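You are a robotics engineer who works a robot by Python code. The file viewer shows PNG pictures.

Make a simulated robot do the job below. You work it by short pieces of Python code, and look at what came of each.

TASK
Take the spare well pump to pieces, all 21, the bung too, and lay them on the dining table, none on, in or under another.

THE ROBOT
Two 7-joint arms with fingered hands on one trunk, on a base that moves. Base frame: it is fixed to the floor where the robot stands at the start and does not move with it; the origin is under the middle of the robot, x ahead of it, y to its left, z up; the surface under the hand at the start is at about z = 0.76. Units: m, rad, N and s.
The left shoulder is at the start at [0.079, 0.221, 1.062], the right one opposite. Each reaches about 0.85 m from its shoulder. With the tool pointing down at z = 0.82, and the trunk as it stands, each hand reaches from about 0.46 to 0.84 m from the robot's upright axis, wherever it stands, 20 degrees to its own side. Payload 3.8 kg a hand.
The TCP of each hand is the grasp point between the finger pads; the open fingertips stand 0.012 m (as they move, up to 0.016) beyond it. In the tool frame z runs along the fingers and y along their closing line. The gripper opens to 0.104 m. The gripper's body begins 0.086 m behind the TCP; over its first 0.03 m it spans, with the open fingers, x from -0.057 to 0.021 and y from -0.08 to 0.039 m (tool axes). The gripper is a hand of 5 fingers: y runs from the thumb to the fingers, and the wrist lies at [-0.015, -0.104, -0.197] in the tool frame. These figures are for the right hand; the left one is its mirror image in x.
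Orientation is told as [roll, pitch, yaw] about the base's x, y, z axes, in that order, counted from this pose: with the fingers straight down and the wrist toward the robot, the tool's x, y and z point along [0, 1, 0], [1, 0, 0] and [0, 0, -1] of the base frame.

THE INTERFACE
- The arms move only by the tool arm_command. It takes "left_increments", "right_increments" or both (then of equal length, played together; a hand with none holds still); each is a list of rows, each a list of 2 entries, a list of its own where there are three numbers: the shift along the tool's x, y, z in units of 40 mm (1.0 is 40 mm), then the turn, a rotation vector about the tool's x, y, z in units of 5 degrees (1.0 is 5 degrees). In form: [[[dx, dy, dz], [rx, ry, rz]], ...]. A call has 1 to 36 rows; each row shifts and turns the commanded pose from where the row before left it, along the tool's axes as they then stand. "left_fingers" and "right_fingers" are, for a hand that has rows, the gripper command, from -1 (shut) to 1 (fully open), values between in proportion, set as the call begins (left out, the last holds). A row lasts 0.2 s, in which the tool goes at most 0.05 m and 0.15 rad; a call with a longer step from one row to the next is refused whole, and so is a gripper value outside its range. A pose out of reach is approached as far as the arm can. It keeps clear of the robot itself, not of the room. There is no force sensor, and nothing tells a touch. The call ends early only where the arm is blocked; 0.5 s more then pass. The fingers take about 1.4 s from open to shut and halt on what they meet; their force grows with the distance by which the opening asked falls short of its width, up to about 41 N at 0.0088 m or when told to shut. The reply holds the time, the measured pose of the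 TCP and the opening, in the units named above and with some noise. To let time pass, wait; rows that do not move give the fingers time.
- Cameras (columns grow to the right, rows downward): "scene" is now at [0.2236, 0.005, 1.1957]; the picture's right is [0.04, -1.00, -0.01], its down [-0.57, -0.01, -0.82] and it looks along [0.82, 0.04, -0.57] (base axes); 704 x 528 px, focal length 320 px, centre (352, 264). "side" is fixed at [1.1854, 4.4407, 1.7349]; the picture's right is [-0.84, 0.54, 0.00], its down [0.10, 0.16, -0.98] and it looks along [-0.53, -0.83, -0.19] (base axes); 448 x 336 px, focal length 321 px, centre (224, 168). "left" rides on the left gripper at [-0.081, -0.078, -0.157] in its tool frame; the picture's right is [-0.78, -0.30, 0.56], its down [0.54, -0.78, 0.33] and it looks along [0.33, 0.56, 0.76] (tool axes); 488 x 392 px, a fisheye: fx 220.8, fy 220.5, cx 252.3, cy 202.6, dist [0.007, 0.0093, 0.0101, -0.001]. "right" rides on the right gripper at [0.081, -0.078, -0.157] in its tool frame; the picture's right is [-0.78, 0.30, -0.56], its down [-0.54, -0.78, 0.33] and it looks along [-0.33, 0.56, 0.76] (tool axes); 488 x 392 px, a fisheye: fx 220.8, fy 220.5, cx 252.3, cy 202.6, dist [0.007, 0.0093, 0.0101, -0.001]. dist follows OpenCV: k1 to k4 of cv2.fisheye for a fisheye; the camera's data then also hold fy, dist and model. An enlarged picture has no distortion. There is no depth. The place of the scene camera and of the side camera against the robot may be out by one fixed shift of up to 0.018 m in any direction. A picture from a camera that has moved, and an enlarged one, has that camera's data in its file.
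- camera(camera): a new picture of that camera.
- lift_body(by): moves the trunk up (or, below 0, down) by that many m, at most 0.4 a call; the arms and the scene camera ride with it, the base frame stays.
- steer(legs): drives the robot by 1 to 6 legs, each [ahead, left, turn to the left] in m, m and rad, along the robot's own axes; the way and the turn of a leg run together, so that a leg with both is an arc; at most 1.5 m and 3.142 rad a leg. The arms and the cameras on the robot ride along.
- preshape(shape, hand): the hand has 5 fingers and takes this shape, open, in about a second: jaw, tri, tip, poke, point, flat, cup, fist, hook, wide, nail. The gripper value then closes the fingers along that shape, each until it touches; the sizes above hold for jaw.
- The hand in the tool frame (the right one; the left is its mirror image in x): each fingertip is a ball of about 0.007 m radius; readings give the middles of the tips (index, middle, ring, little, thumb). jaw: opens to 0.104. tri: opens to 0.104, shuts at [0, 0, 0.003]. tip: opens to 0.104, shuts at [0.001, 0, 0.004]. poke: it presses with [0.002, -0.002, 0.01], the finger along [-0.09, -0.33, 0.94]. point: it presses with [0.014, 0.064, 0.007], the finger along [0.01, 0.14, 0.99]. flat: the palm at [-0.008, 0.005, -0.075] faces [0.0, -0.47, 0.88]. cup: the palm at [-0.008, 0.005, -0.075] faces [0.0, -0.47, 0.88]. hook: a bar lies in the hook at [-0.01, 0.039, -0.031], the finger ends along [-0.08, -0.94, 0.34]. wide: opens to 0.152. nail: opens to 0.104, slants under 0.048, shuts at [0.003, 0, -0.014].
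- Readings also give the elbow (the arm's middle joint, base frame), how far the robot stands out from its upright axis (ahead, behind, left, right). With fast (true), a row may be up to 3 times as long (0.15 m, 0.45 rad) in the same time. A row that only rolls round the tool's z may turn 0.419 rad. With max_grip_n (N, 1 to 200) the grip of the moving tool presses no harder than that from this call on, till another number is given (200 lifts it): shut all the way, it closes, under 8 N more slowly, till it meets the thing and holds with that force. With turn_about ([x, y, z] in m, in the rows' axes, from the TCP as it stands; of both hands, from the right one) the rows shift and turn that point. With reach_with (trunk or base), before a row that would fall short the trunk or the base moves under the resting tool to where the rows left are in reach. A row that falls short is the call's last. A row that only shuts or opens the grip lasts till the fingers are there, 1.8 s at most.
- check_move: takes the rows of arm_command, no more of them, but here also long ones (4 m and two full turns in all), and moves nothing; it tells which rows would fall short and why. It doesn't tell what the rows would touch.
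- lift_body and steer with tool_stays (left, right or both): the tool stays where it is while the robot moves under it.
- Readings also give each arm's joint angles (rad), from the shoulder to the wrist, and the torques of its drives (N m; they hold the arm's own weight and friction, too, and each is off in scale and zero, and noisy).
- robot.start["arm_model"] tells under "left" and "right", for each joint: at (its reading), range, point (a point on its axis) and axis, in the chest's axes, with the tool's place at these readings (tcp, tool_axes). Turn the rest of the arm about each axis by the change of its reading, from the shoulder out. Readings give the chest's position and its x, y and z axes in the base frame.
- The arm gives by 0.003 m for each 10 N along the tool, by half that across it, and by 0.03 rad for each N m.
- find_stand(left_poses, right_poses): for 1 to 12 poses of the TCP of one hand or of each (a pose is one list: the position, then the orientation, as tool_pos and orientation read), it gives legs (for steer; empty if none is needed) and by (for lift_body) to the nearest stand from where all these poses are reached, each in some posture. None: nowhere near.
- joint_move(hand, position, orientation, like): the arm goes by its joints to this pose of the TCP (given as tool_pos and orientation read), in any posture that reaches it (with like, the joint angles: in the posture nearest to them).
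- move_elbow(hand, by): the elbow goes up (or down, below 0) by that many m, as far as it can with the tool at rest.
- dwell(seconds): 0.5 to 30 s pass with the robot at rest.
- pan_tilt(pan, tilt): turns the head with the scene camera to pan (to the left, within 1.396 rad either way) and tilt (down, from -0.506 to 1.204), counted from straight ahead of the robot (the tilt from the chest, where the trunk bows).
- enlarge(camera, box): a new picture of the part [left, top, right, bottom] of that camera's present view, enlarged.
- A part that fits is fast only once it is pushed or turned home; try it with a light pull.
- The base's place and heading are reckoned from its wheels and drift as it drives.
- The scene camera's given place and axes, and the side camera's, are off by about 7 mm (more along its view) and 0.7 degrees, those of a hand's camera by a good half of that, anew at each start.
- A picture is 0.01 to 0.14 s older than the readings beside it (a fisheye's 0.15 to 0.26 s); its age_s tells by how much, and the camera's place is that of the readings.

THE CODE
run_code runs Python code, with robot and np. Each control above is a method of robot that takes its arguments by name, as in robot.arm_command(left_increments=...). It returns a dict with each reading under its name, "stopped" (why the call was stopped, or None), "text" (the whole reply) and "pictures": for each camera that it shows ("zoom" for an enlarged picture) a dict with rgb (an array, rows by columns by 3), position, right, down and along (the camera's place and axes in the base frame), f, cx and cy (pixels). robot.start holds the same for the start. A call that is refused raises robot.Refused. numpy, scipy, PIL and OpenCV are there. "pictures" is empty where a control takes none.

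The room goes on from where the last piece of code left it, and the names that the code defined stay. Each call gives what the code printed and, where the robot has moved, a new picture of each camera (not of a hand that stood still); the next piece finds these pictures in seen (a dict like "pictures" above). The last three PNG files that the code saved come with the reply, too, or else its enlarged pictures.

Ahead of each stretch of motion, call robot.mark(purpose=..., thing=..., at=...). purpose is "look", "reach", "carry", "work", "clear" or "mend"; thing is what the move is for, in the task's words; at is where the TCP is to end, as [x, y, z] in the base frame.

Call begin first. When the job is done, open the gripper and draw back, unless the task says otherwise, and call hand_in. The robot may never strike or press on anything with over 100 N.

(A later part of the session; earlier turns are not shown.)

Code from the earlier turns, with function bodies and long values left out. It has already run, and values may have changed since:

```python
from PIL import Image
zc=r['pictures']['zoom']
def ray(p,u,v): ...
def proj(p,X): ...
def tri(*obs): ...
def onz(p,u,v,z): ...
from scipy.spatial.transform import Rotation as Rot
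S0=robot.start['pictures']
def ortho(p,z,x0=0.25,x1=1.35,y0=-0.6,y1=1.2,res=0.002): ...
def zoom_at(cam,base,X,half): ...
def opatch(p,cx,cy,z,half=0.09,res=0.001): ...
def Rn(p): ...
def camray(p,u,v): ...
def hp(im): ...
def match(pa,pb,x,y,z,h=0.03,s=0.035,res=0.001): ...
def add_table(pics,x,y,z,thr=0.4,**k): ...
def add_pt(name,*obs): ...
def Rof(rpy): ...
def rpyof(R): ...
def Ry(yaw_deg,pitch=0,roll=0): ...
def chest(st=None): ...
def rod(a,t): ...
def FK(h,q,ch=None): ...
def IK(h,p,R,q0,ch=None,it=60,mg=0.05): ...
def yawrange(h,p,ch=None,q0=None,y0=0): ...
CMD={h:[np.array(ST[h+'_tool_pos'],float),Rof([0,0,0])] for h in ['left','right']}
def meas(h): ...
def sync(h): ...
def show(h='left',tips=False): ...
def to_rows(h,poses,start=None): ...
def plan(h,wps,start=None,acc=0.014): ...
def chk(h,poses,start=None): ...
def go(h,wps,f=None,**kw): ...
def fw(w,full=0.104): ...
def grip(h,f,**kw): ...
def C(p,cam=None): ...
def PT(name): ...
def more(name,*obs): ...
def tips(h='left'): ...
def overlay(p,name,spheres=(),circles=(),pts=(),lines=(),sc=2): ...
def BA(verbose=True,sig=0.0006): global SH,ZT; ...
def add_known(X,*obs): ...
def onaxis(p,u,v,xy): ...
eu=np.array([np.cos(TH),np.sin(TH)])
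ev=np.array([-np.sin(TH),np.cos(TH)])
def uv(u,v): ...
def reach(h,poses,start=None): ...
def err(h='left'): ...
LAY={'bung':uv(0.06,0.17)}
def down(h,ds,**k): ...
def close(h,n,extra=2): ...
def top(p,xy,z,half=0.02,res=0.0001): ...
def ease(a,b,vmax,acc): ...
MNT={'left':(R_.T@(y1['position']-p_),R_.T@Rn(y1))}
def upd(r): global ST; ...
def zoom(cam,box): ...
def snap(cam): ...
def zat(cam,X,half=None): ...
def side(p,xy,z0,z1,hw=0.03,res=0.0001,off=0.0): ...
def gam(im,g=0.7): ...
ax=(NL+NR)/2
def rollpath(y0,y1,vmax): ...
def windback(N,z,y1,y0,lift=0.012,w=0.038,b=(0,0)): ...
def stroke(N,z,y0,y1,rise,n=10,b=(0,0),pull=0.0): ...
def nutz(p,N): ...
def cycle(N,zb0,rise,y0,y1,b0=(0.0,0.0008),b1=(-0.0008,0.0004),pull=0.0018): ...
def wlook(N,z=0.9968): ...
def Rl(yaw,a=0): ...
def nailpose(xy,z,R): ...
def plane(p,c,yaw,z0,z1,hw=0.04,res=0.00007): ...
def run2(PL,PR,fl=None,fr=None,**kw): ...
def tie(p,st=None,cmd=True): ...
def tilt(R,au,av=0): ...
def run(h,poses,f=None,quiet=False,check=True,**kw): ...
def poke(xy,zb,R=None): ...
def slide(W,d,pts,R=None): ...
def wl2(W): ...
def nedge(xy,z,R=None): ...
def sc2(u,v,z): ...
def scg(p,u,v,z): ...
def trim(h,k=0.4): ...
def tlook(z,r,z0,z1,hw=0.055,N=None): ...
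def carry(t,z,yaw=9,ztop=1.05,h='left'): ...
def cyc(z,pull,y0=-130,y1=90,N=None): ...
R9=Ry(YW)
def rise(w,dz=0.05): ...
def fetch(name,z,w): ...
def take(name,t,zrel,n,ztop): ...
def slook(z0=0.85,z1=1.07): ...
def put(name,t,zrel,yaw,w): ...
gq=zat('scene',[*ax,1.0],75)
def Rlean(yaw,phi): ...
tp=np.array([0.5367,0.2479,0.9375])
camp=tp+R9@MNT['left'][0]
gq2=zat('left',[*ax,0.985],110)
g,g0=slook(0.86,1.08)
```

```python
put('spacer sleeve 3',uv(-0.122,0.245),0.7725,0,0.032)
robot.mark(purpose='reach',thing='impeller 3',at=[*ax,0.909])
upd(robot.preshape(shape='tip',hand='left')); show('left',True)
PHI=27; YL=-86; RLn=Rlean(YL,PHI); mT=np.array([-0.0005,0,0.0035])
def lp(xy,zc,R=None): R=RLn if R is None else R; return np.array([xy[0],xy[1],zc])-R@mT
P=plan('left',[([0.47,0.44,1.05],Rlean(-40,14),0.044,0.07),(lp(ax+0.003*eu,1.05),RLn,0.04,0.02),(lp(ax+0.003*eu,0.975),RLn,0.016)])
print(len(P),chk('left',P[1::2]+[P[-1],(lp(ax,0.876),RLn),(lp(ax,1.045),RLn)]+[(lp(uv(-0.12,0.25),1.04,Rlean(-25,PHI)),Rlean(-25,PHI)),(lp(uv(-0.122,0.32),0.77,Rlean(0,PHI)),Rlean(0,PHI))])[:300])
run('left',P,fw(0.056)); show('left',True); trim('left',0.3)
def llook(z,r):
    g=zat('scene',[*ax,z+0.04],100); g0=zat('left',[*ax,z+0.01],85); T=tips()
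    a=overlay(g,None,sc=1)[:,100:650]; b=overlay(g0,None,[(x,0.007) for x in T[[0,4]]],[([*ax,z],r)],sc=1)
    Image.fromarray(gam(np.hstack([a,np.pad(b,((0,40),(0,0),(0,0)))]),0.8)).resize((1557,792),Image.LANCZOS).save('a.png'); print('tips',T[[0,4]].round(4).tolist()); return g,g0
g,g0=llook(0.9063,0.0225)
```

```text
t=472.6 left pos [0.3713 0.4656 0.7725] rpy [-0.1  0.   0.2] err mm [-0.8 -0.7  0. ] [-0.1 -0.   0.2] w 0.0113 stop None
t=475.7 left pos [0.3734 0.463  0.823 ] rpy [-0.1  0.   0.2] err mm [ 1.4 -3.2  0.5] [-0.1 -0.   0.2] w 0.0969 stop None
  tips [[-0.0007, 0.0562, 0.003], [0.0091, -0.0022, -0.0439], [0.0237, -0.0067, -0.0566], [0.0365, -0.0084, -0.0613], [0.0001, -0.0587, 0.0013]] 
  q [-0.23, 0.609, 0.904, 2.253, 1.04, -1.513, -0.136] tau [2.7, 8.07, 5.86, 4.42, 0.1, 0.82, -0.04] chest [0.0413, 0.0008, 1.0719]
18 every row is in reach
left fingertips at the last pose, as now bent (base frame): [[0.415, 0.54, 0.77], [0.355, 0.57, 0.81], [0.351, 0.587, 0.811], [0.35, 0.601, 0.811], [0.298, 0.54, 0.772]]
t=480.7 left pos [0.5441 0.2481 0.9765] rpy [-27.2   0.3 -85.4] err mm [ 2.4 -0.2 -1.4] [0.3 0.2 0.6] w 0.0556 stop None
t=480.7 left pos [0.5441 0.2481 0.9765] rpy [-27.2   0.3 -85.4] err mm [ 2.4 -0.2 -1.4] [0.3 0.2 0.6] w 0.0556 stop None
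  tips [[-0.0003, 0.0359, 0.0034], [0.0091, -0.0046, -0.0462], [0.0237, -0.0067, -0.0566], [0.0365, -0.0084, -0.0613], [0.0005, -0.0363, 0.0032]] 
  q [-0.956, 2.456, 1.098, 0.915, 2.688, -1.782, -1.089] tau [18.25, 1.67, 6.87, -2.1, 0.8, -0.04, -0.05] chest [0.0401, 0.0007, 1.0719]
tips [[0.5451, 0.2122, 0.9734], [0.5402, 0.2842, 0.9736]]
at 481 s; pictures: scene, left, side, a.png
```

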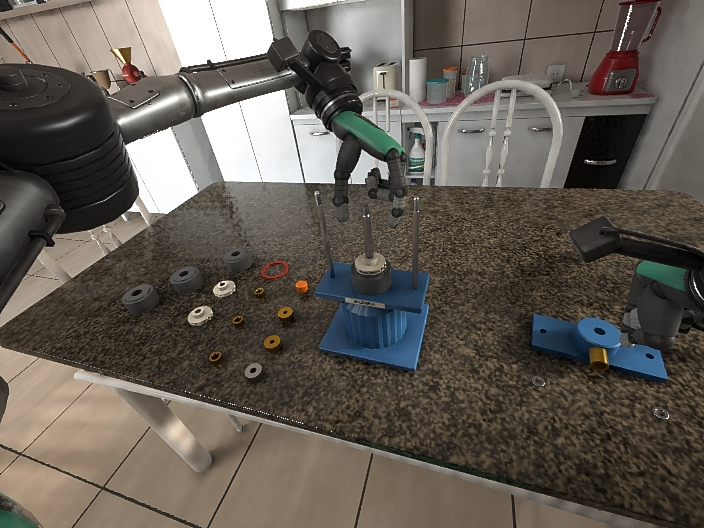

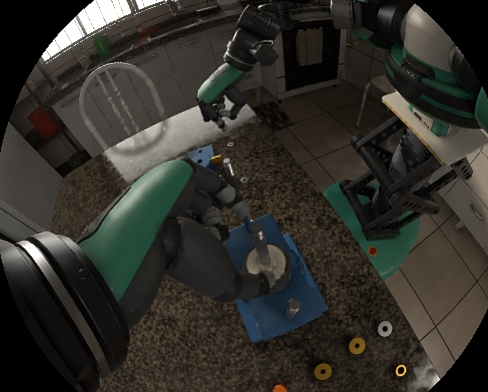

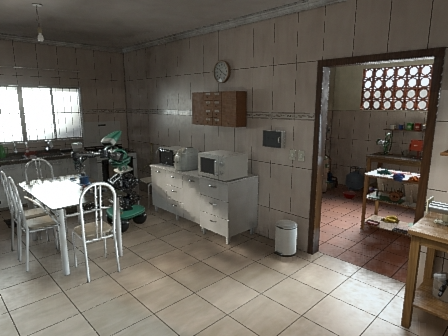

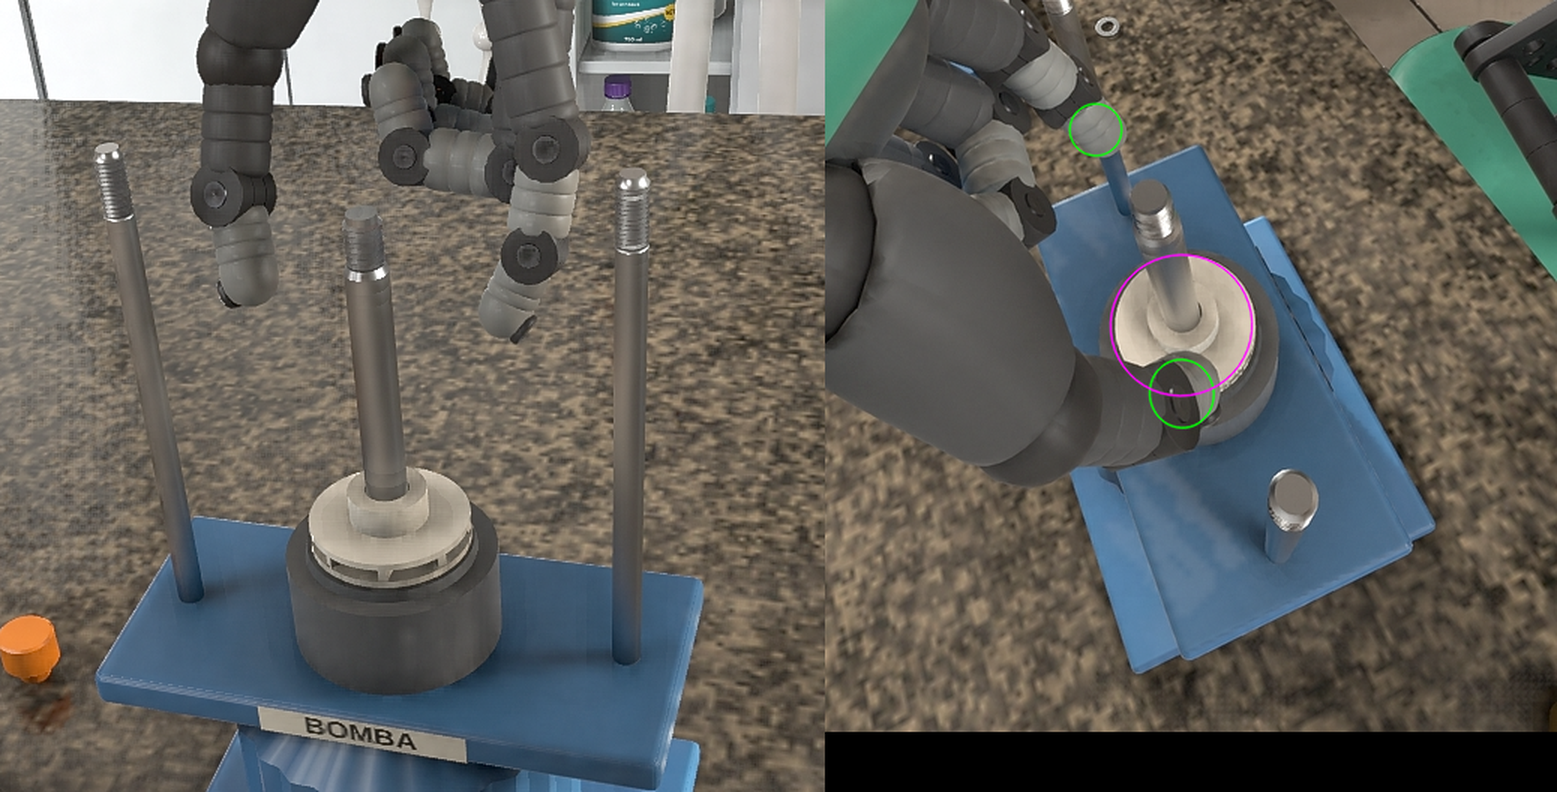

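```python
def trimR(h='left',k=0.6):
    e=Rot.from_matrix(meas(h)[1]@CMD[h][1].T).as_rotvec()
    if np.linalg.norm(e)<0.02: CMD[h][1]=Rot.from_rotvec(k*e).as_matrix()@CMD[h][1]
trimR(); trim('left',0.4)
go('left',[(lp(ax,0.92),RLn,0.02),(lp(ax,0.9045),RLn,0.008)]); trim('left',0.3)
g,g0=llook(0.9063,0.0225)
```

```text
t=482.3 left pos [0.5382 0.247  0.9074] rpy [-26.9  -0.3 -85.9] err mm [-0.5 -0.8  0. ] [-0.3 -0.1  0.1] w 0.0556 stop None
tips [[0.539, 0.211, 0.9047], [0.5346, 0.2831, 0.9041]]
at 482 s; pictures: scene, left, side, a.png
```

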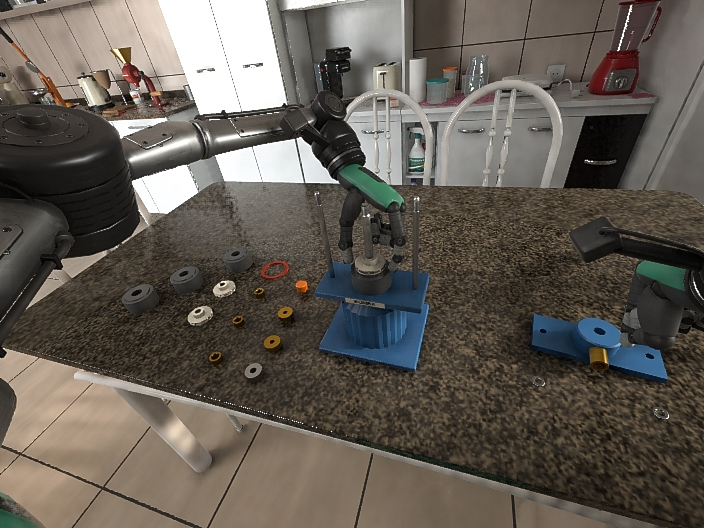

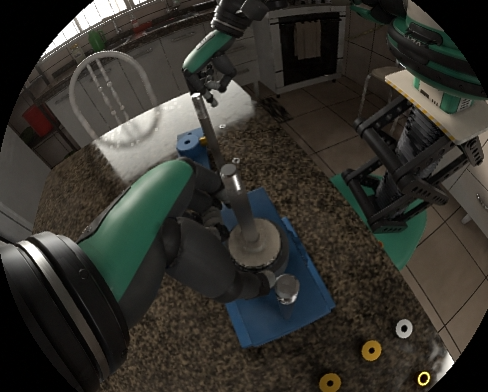

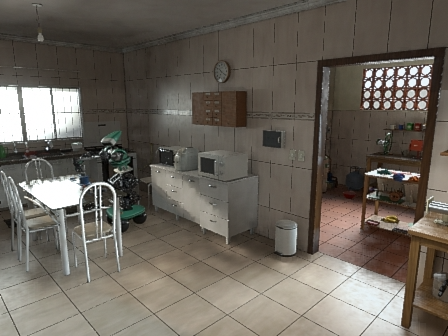

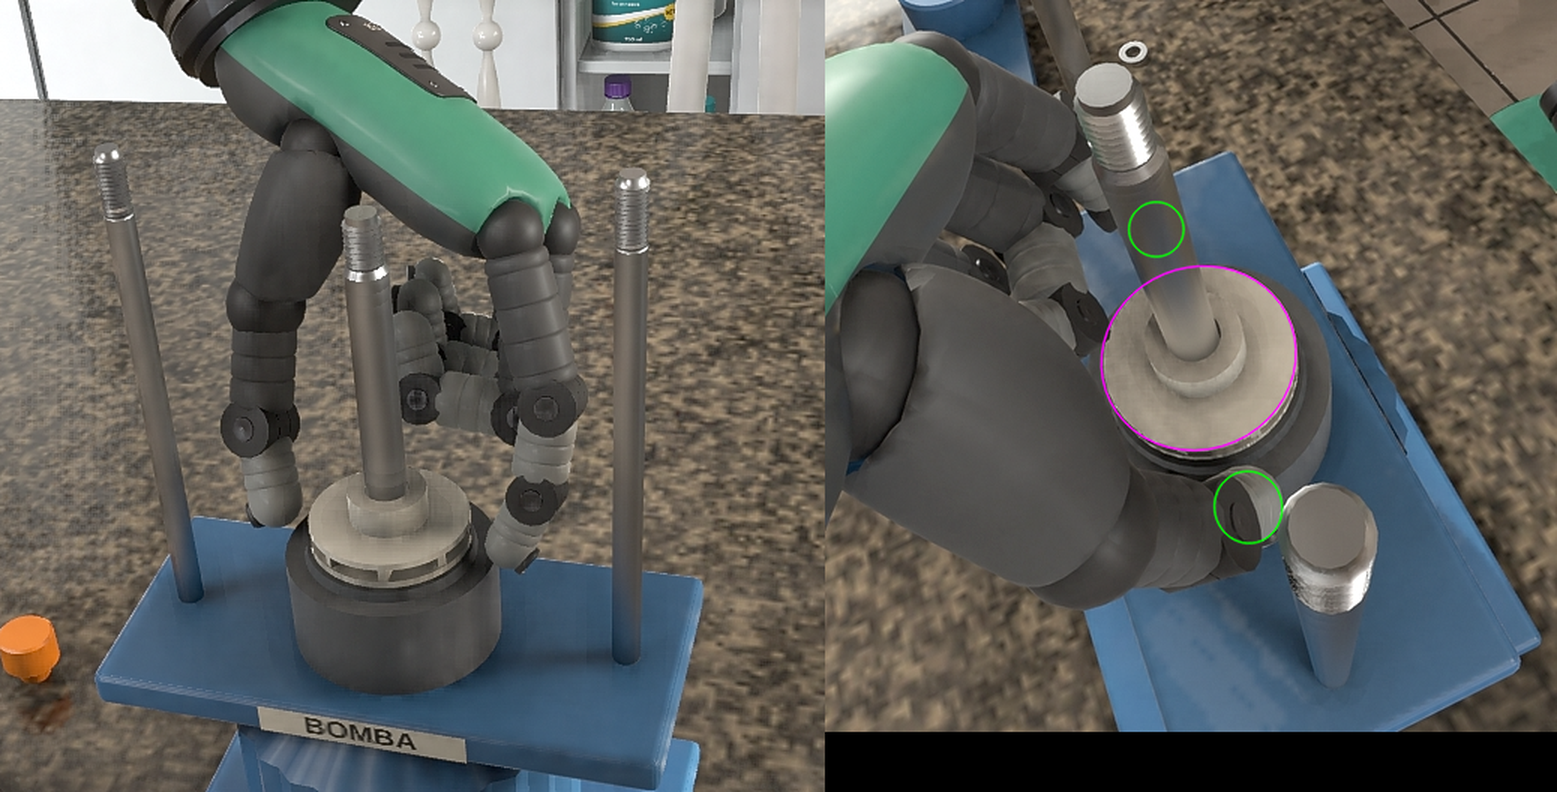

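```python
run('left',[tuple(CMD['left'])]*3,-1,max_grip_n=4)
show('left',True)
robot.mark(purpose='carry',thing='impeller 3',at=lp(uv(-0.122,0.32),0.7697,Rlean(0,PHI)).tolist())
p,R=CMD['left']
P=plan('left',[(p+[0,0,0.008],R,0.004),(p+[0,0,0.03],R,0.012)])
run('left',P)
g,g0=llook(0.9363,0.0225)
```

```text
t=483.8 left pos [0.5382 0.2468 0.9078] rpy [-26.9  -0.3 -85.9] err mm [-0.4 -0.7  0.4] [-0.3 -0.1  0.1] w 0.0408 stop None
t=483.8 left pos [0.5382 0.2468 0.9078] rpy [-26.9  -0.3 -85.9] err mm [-0.4 -0.7  0.4] [-0.3 -0.1  0.1] w 0.0408 stop None
  tips [[-0.0001, 0.0273, 0.0046], [0.0095, -0.004, -0.053], [0.0243, -0.0067, -0.0616], [0.0359, -0.0078, -0.0665], [0.0007, -0.0291, 0.0027]] 
  q [-1.047, 2.409, 1.079, 1.009, 2.66, -1.656, -1.164] tau [17.76, 1.59, 6.97, -2.43, 0.8, -0.21, -0.03] chest [0.0401, 0.0006, 1.0719]
t=485.3 left pos [0.5388 0.2477 0.9369] rpy [-26.9  -0.3 -85.9] err mm [ 0.2  0.2 -0.5] [-0.3 -0.1  0.1] w 0.0407 stop None
tips [[0.5386, 0.2203, 0.933], [0.5353, 0.2753, 0.934]]
at 485 s; pictures: scene, left, side, a.png
```

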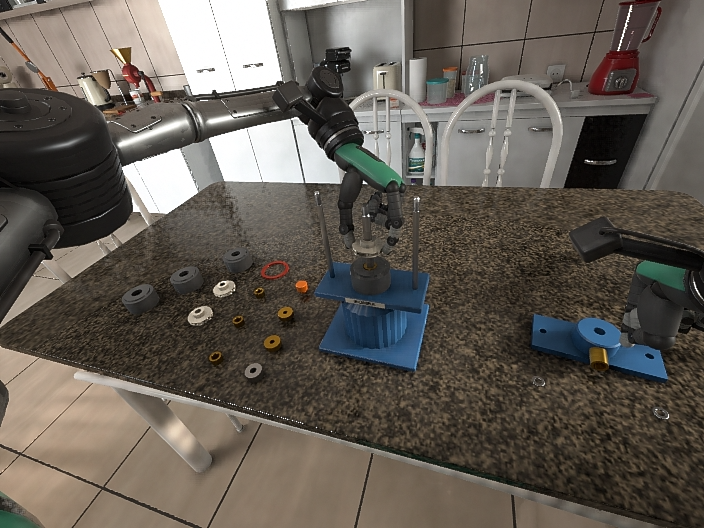

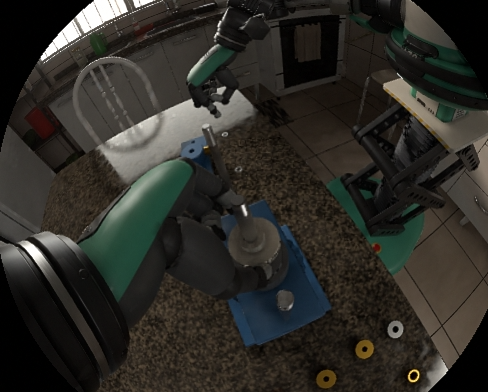

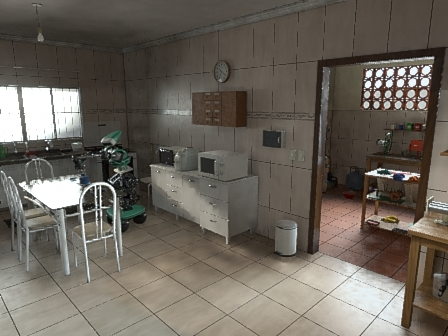

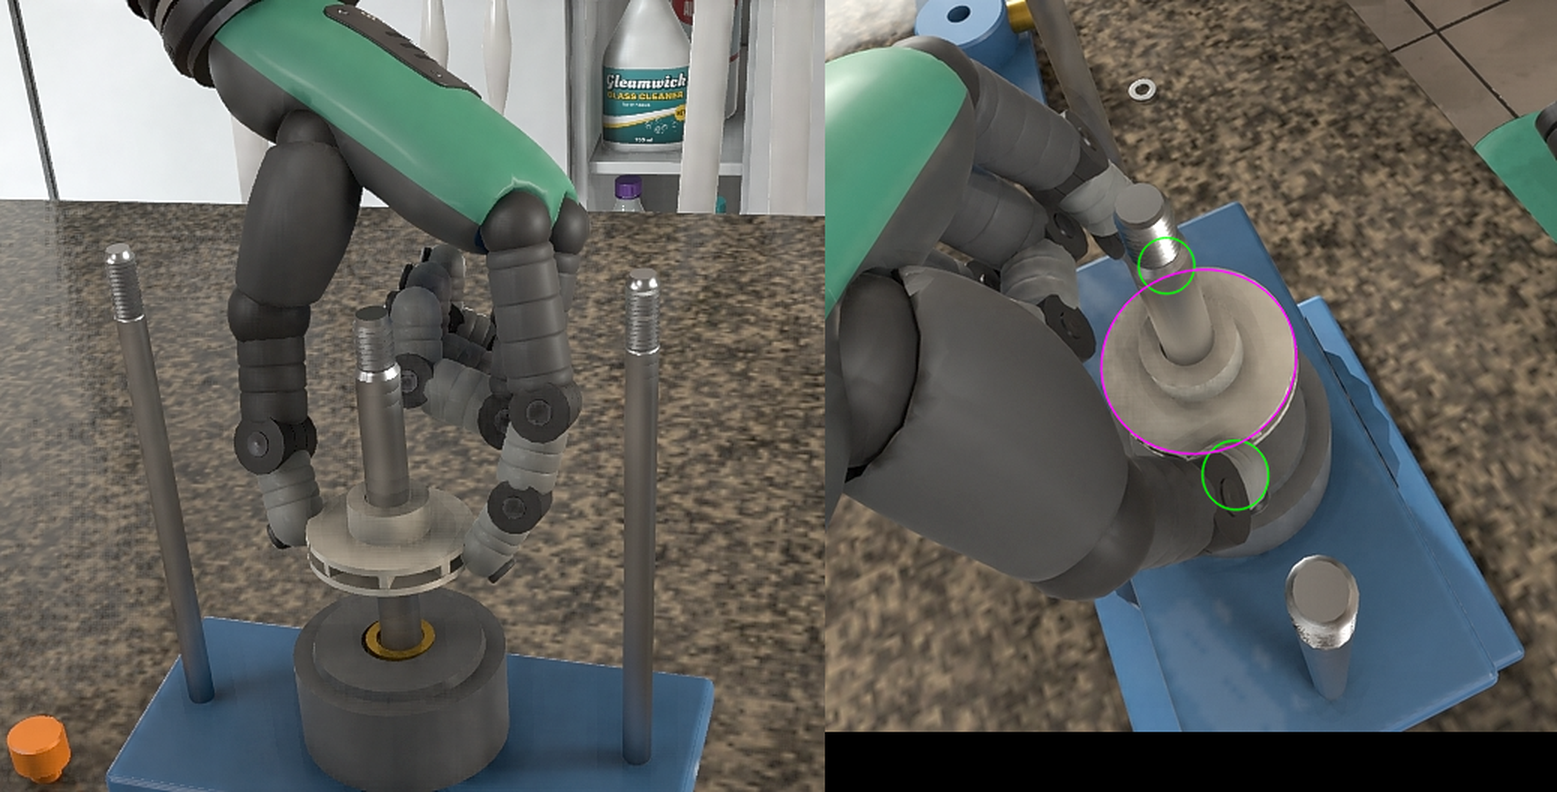

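```python
P=plan('left',[(lp(ax,1.04),RLn,0.025)])
run('left',P)
g,g0=llook(1.042,0.0225)
tg=uv(-0.122,0.32)
for yaw in (-20,-10,0):
    R=Rlean(yaw,PHI)
    Q=plan('left',[(lp(uv(-0.11,0.22),1.04,Rlean(-30,PHI)),Rlean(-30,PHI),0.044,0.08),(lp(tg,0.87,R),R,0.044,0.04),(lp(tg,0.79,R),R,0.03)])
    print(yaw,len(Q),chk('left',Q)[:200])
```

```text
t=486.9 left pos [0.5387 0.2486 1.0427] rpy [-26.8  -0.3 -85.9] err mm [-0.   0.8 -0.2] [-0.3 -0.3  0.1] w 0.0407 stop None
tips [[0.5385, 0.2212, 1.0388], [0.5352, 0.2762, 1.0398]]
-20 16 every row is in reach
left fingertips at the last pose, as now bent (base frame): [[0.384, 0.53, 0.788], [0.368, 0.574, 0.836], [0.371, 0.591, 0.835], [0.376, 0.604, 0.835], [0.333, 0.55, 0.789]]
-10 16 every row is in reach
left fingertips at the last pose, as now bent (base frame): [[0.386, 0.535, 0.788], [0.362, 0.575, 0.837], [0.362, 0.592, 0.836], [0.364, 0.605, 0.836], [0.331, 0.545, 0.789]]
0 16 every row is in reach
left fingertips at the last pose, as now bent (base frame): [[0.386, 0.54, 0.788], [0.356, 0.575, 0.836], [0.353, 0.592, 0.835], [0.353, 0.605, 0.835], [0.331, 0.54, 0.789]]
at 487 s; pictures: scene, left, side, a.png
```

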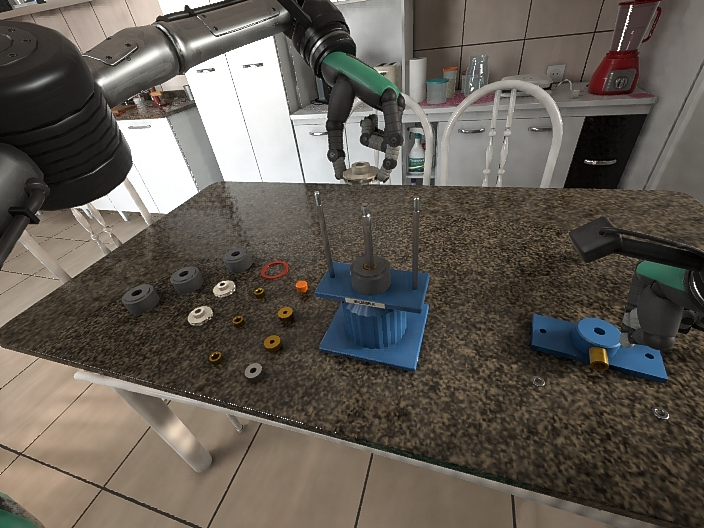

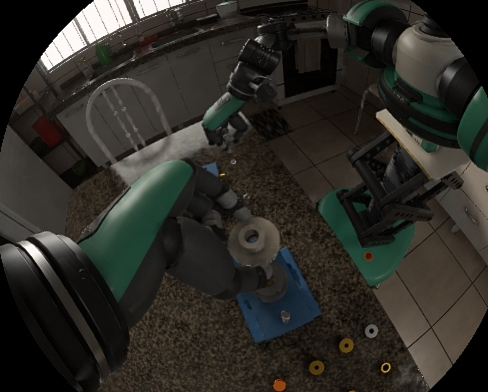

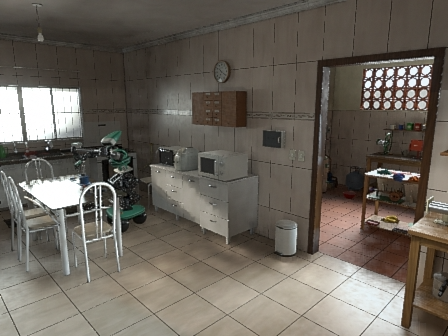

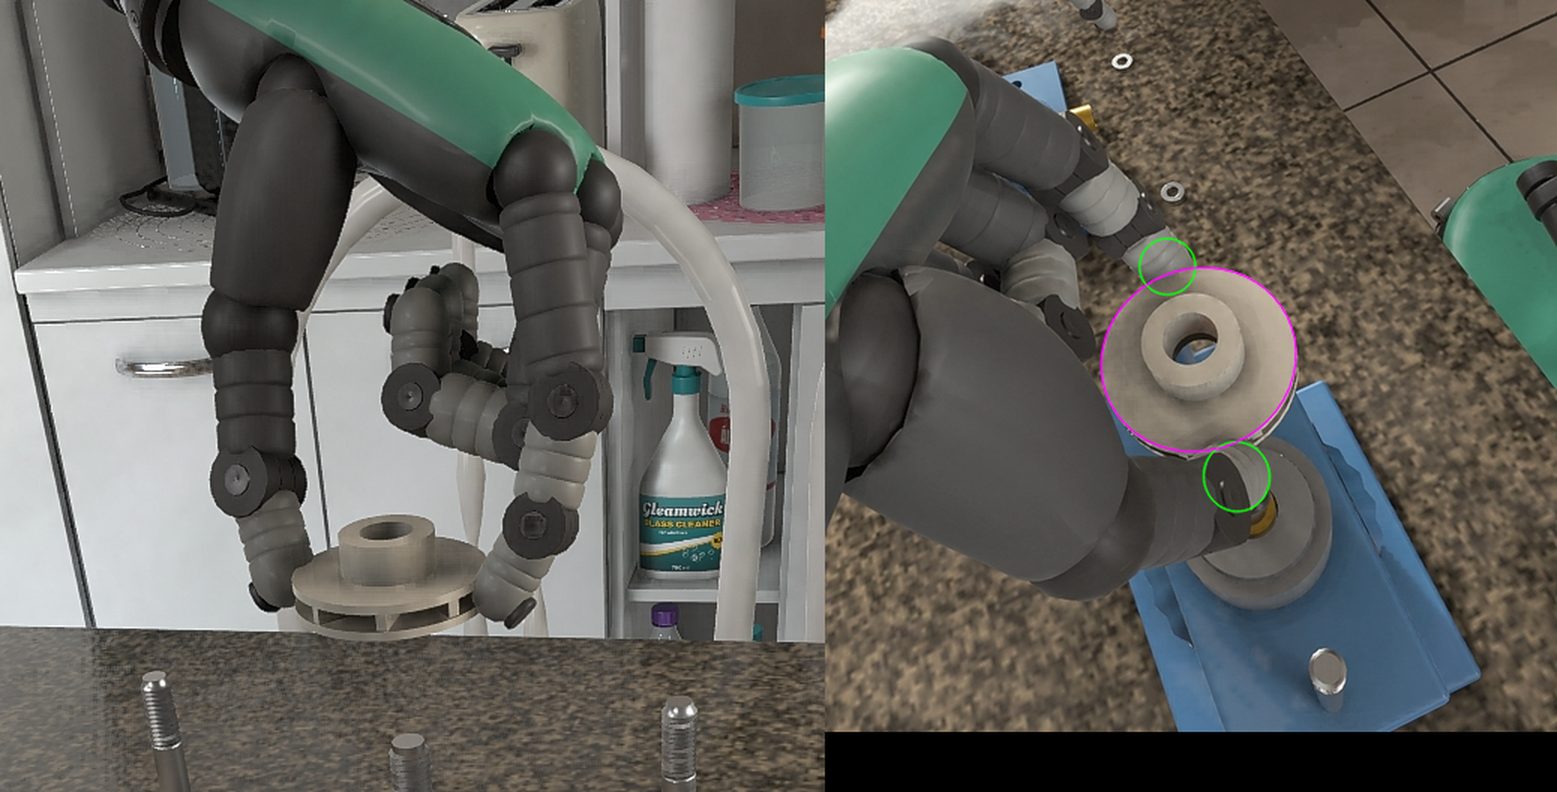

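```python
tg=uv(-0.122,0.32); R=Rlean(-15,PHI)
robot.mark(purpose='carry',thing='impeller 3',at=lp(tg,0.7693,R).tolist())
Q=plan('left',[(lp(uv(-0.11,0.22),1.04,Rlean(-35,PHI)),Rlean(-35,PHI),0.044,0.08),(lp(tg,0.87,R),R,0.044,0.04),(lp(tg,0.79,R),R,0.03,0.005),(lp(tg,0.7725,R),R,0.008)])
run('left',Q); show('left',True); print(tips()[[0,4]])
g=zat('scene',[*tg,0.78],45); g0=zat('left',[*tg,0.77],70)
Image.fromarray(np.hstack([gam(g['rgb'],0.8),np.pad(gam(g0['rgb'],0.8),((0,g['rgb'].shape[0]-g0['rgb'].shape[0]),(0,0),(0,0)))])).save('a.png')
```

```text
t=490.7 left pos [0.3604 0.5416 0.7739] rpy [-27.2  -0.4 -14.9] err mm [ 1.4 -0.4 -1.5] [-0.3 -0.3  0.1] w 0.041 stop None
t=490.7 left pos [0.3604 0.5416 0.7739] rpy [-27.2  -0.4 -14.9] err mm [ 1.4 -0.4 -1.5] [-0.3 -0.3  0.1] w 0.041 stop None
  tips [[-0.0006, 0.0262, 0.0043], [0.009, -0.0031, -0.0552], [0.0249, -0.0056, -0.0626], [0.0365, -0.0056, -0.0677], [-0.0001, -0.0278, 0.0031]] 
  q [-0.445, 1.037, 0.838, 1.435, 1.93, -1.401, -0.679] tau [3.06, 10.3, 8.67, 3.15, 0.81, 0.25, 0.0] chest [0.04, 0.0008, 1.0719]
[[0.385101   0.53244559 0.77053143]
 [0.33316673 0.54728836 0.77099289]]
at 491 s; pictures: scene, left, side, a.png
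```

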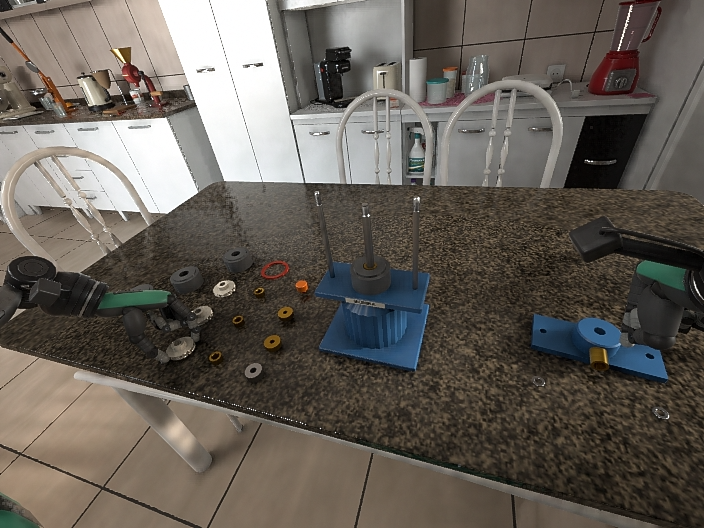

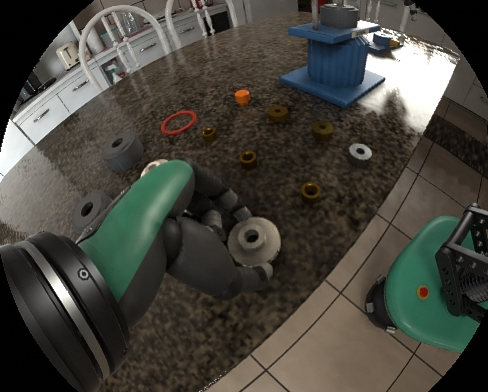

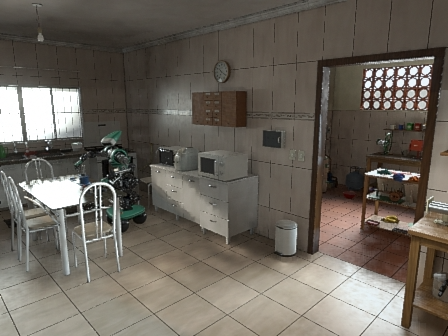

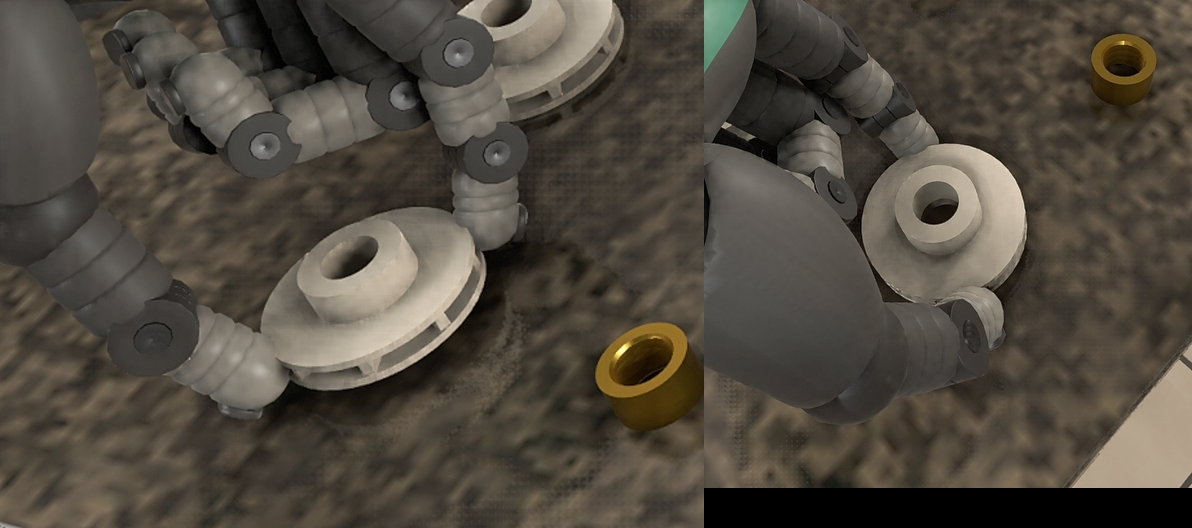

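```python
p,R=CMD['left']
run('left',[(p+[0,0,-0.0015],R)],quiet=True)
robot.mark(purpose='clear',thing='impeller 3',at=(p+[0,0,0.05]).tolist())
p,R=CMD['left']
run('left',[(p,R)]*2+[(p+[0,0,d],R) for d in (0.005,0.018,0.04)],fw(0.056),quiet=True)
LAY['impeller 3']=tg.copy()
robot.mark(purpose='reach',thing='stage bowl 4',at=lp(ax,0.887).tolist())
Q=plan('left',[(lp(uv(-0.115,0.29),0.93,Rlean(-20,PHI)),Rlean(-20,PHI),0.044,0.05),(lp(uv(-0.08,0.18),1.055,Rlean(-45,PHI)),Rlean(-45,PHI),0.044,0.07),(lp(ax+0.003*eu,1.05),RLn,0.04,0.02),(lp(ax+0.003*eu,0.99),RLn,0.016)])
print(len(Q)); 
for q in Q: print((q[0]+q[1]@mT).round(3))
run('left',Q,fw(0.068)); show('left',True)
g,g0=llook(0.95,0.03)
```

```text
17
[0.36  0.537 0.823]
[0.362 0.531 0.848]
[0.366 0.522 0.886]
[0.373 0.508 0.926]
[0.384 0.486 0.961]
[0.398 0.461 0.993]
[0.413 0.434 1.023]
[0.431 0.404 1.043]
[0.451 0.374 1.052]
[0.471 0.345 1.053]
[0.492 0.315 1.052]
[0.514 0.285 1.051]
[0.532 0.259 1.05 ]
[0.54  0.248 1.033]
[0.54  0.248 1.018]
[0.54  0.248 1.002]
[0.54  0.248 0.99 ]
t=497.4 left pos [0.5409 0.25   0.9917] rpy [-26.9  -0.2 -85.9] err mm [-0.8  1.7 -1.2] [-0.2 -0.1  0.1] w 0.0676 stop None
t=497.4 left pos [0.5409 0.25   0.9917] rpy [-26.9  -0.2 -85.9] err mm [-0.8  1.7 -1.2] [-0.2 -0.1  0.1] w 0.0676 stop None
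  tips [[-0.0004, 0.041, 0.004], [0.0088, -0.0042, -0.0474], [0.0253, -0.007, -0.0549], [0.0362, -0.009, -0.0612], [0.0003, -0.0423, 0.0033]] 
  q [-0.967, 2.442, 1.171, 0.916, 2.648, -1.808, -1.059] tau [18.5, 1.84, 6.83, -1.81, 0.88, -0.02, -0.04] chest [0.0403, -0.0, 1.0723]
tips [[0.5417, 0.2089, 0.9885], [0.5366, 0.2921, 0.9885]]
at 497 s; pictures: scene, left, side, a.png
```

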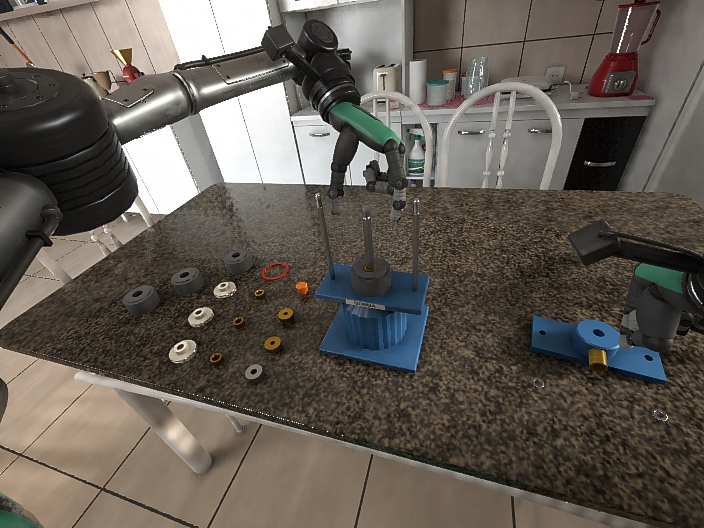

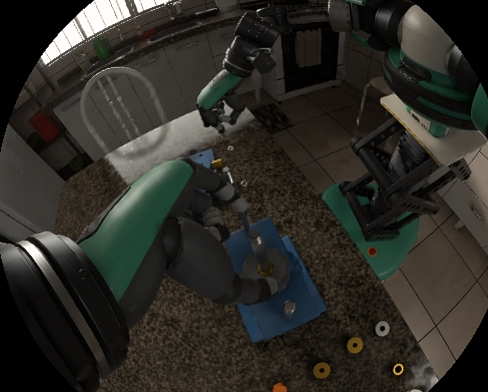

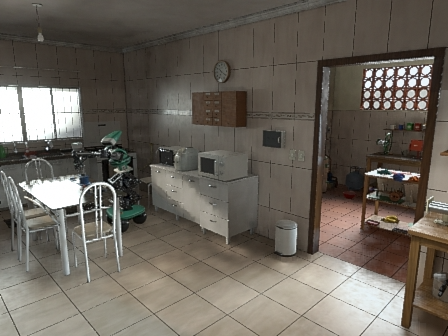

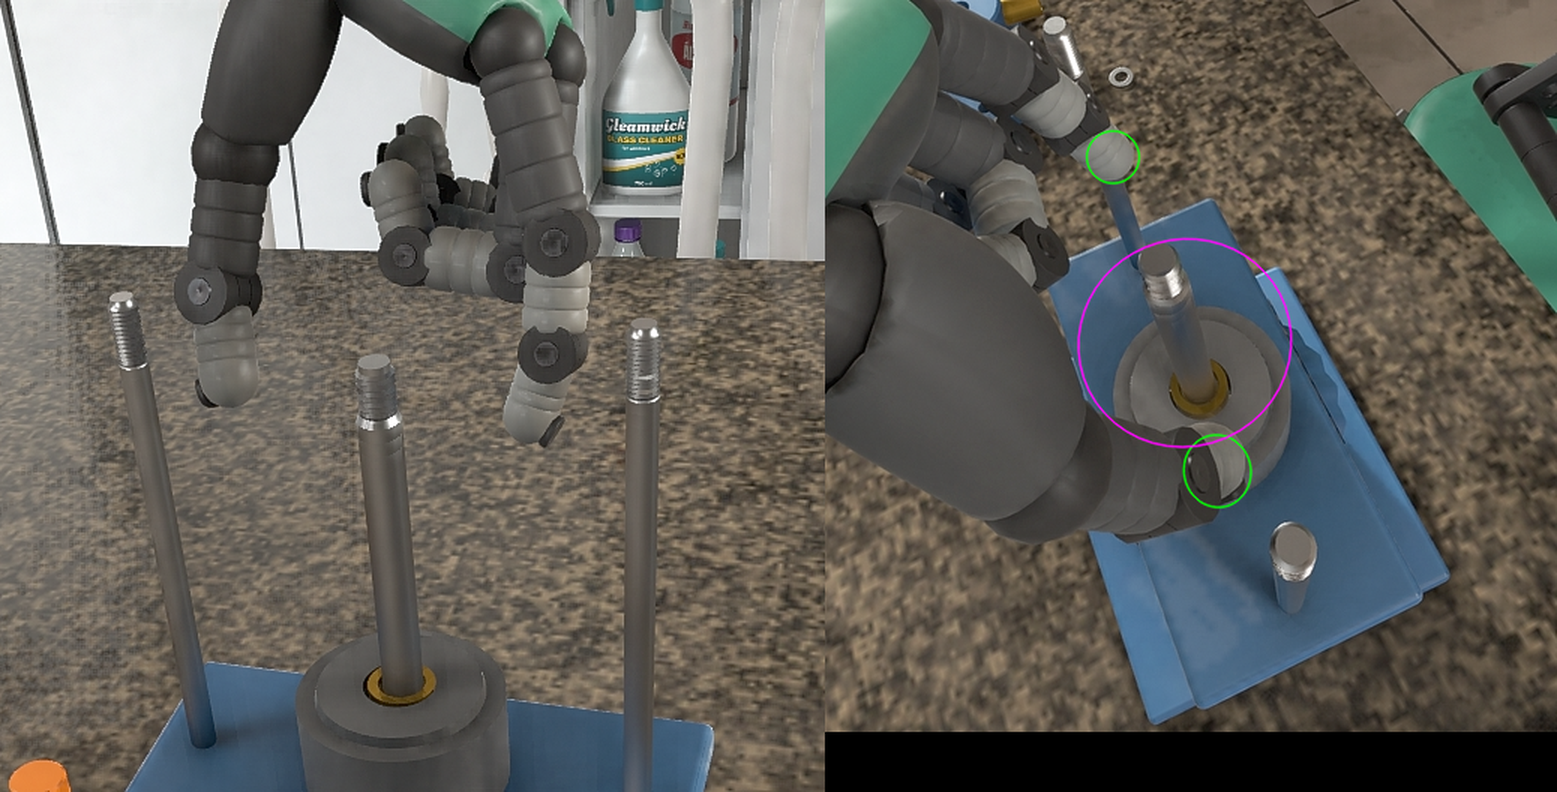

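```python
Q=plan('left',[(lp(ax+0.002*eu-0.0008*ev,0.93),RLn,0.02,0.01),(lp(ax-0.0005*ev,0.905),RLn,0.012,0.005),(lp(ax-0.0005*ev,0.888),RLn,0.008)])
run('left',Q); show('left',True)
g,g0=llook(0.895,0.03)
```

```text
t=499.5 left pos [0.5384 0.2476 0.8913] rpy [-26.9  -0.2 -85.9] err mm [-0.4  0.3  0.4] [-0.2 -0.1  0.1] w 0.0676 stop None
t=499.5 left pos [0.5384 0.2476 0.8913] rpy [-26.9  -0.2 -85.9] err mm [-0.4  0.3  0.4] [-0.2 -0.1  0.1] w 0.0676 stop None
  tips [[-0.0004, 0.041, 0.004], [0.0088, -0.0042, -0.0474], [0.0253, -0.007, -0.0549], [0.0362, -0.009, -0.0612], [0.0003, -0.0423, 0.0033]] 
  q [-1.11, 2.395, 1.134, 1.014, 2.611, -1.639, -1.164] tau [18.43, 0.91, 7.48, -1.73, 0.86, -0.11, -0.02] chest [0.0404, -0.0, 1.0723]
tips [[0.5392, 0.2065, 0.8881], [0.5341, 0.2897, 0.8881]]
at 499 s; pictures: scene, left, side, a.png
```

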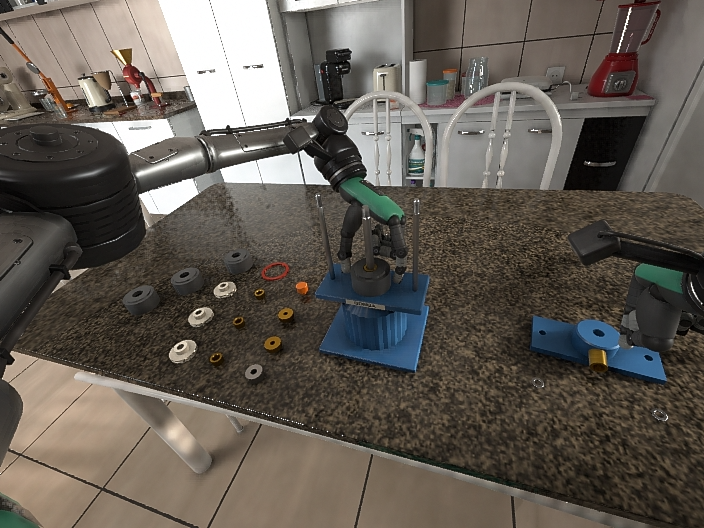

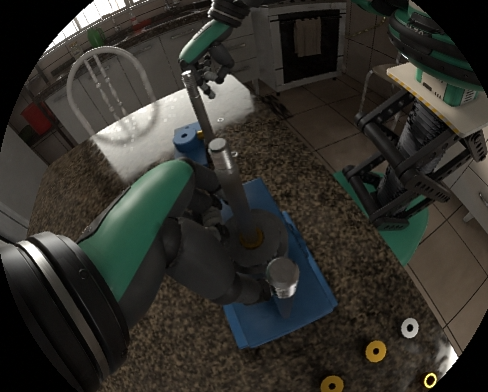

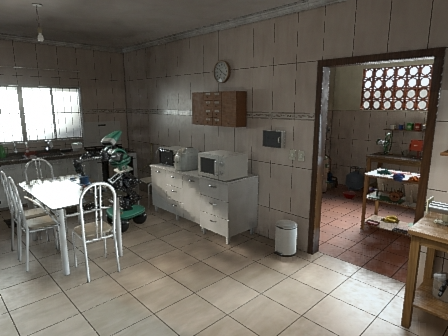

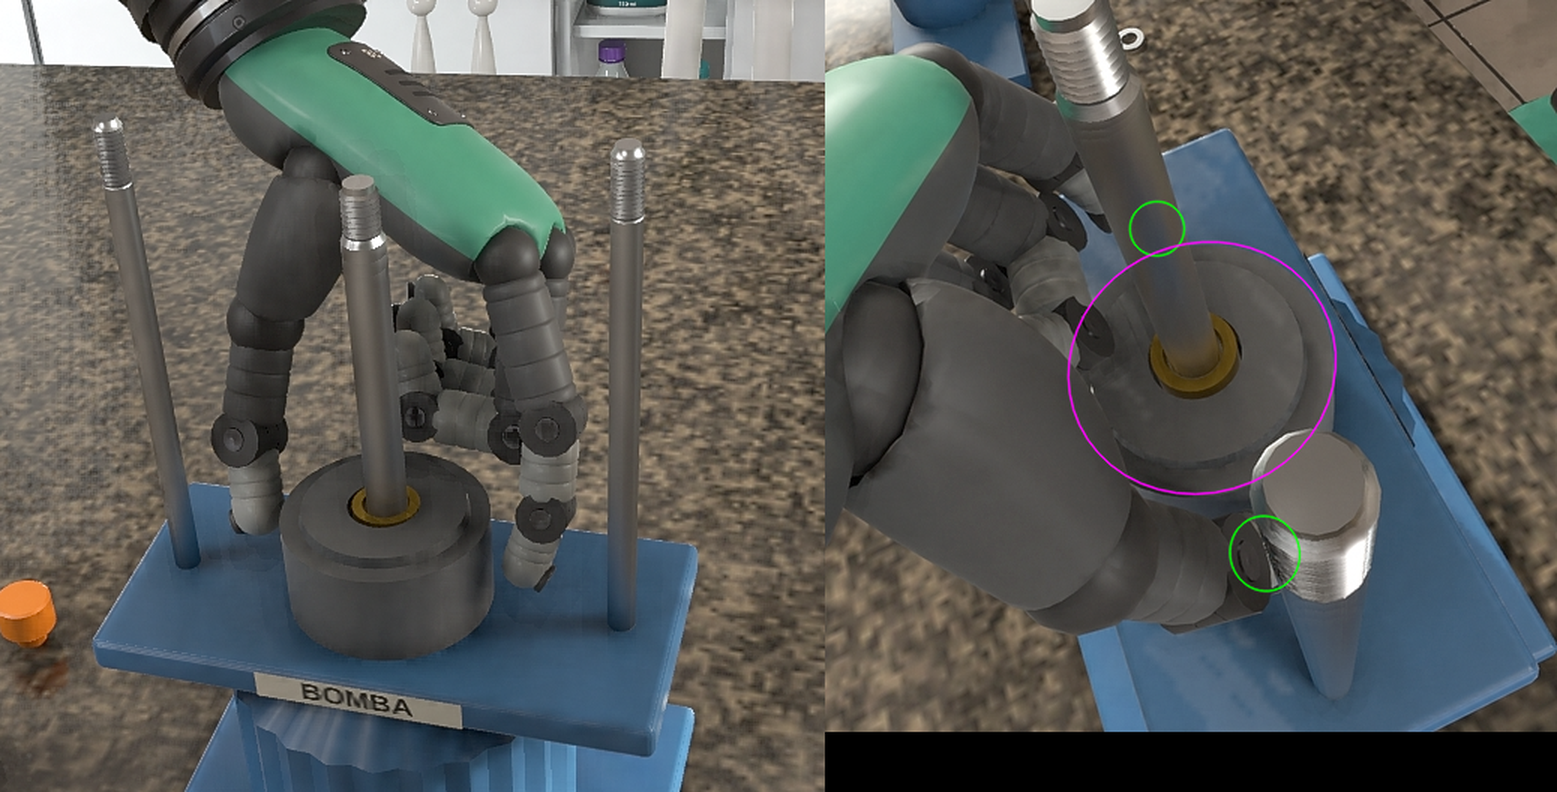

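```python
run('left',[tuple(CMD['left'])]*3,-1,max_grip_n=8)
show('left',True); print(tips()[[0,4]])
tg=uv(-0.122,0.405)
robot.mark(purpose='carry',thing='stage bowl 4',at=lp(tg,0.7595+0.022,Rlean(-5,PHI)).tolist())
p,R=CMD['left']
P=plan('left',[(p+[0,0,0.008],R,0.004),(p+[0,0,0.045],R,0.012)])
run('left',P)
g,g0=llook(0.94,0.03)
```

```text
t=501.2 left pos [0.5385 0.2476 0.8916] rpy [-26.9  -0.2 -85.9] err mm [-0.3  0.3  0.7] [-0.2 -0.1  0.1] w 0.0535 stop None
t=501.2 left pos [0.5385 0.2476 0.8916] rpy [-26.9  -0.2 -85.9] err mm [-0.3  0.3  0.7] [-0.2 -0.1  0.1] w 0.0535 stop None
  tips [[0.0, 0.0334, 0.0039], [0.0089, -0.0042, -0.0555], [0.0245, -0.0069, -0.063], [0.0361, -0.007, -0.0682], [-0.0001, -0.0352, 0.0033]] 
  q [-1.108, 2.395, 1.134, 1.016, 2.611, -1.637, -1.164] tau [18.14, 1.62, 7.38, -1.88, 0.86, -0.15, -0.05] chest [0.0404, -0.0001, 1.0723]
[[0.53913868 0.21414598 0.88825475]
 [0.53439908 0.28258407 0.88856075]]
t=502.8 left pos [0.539  0.2483 0.9356] rpy [-26.9  -0.2 -85.9] err mm [ 0.2  1.  -0.3] [-0.2 -0.1  0.1] w 0.0535 stop None
tips [[0.5396, 0.2148, 0.9323], [0.5349, 0.2833, 0.9326]]
at 503 s; pictures: scene, left, side, a.png
```

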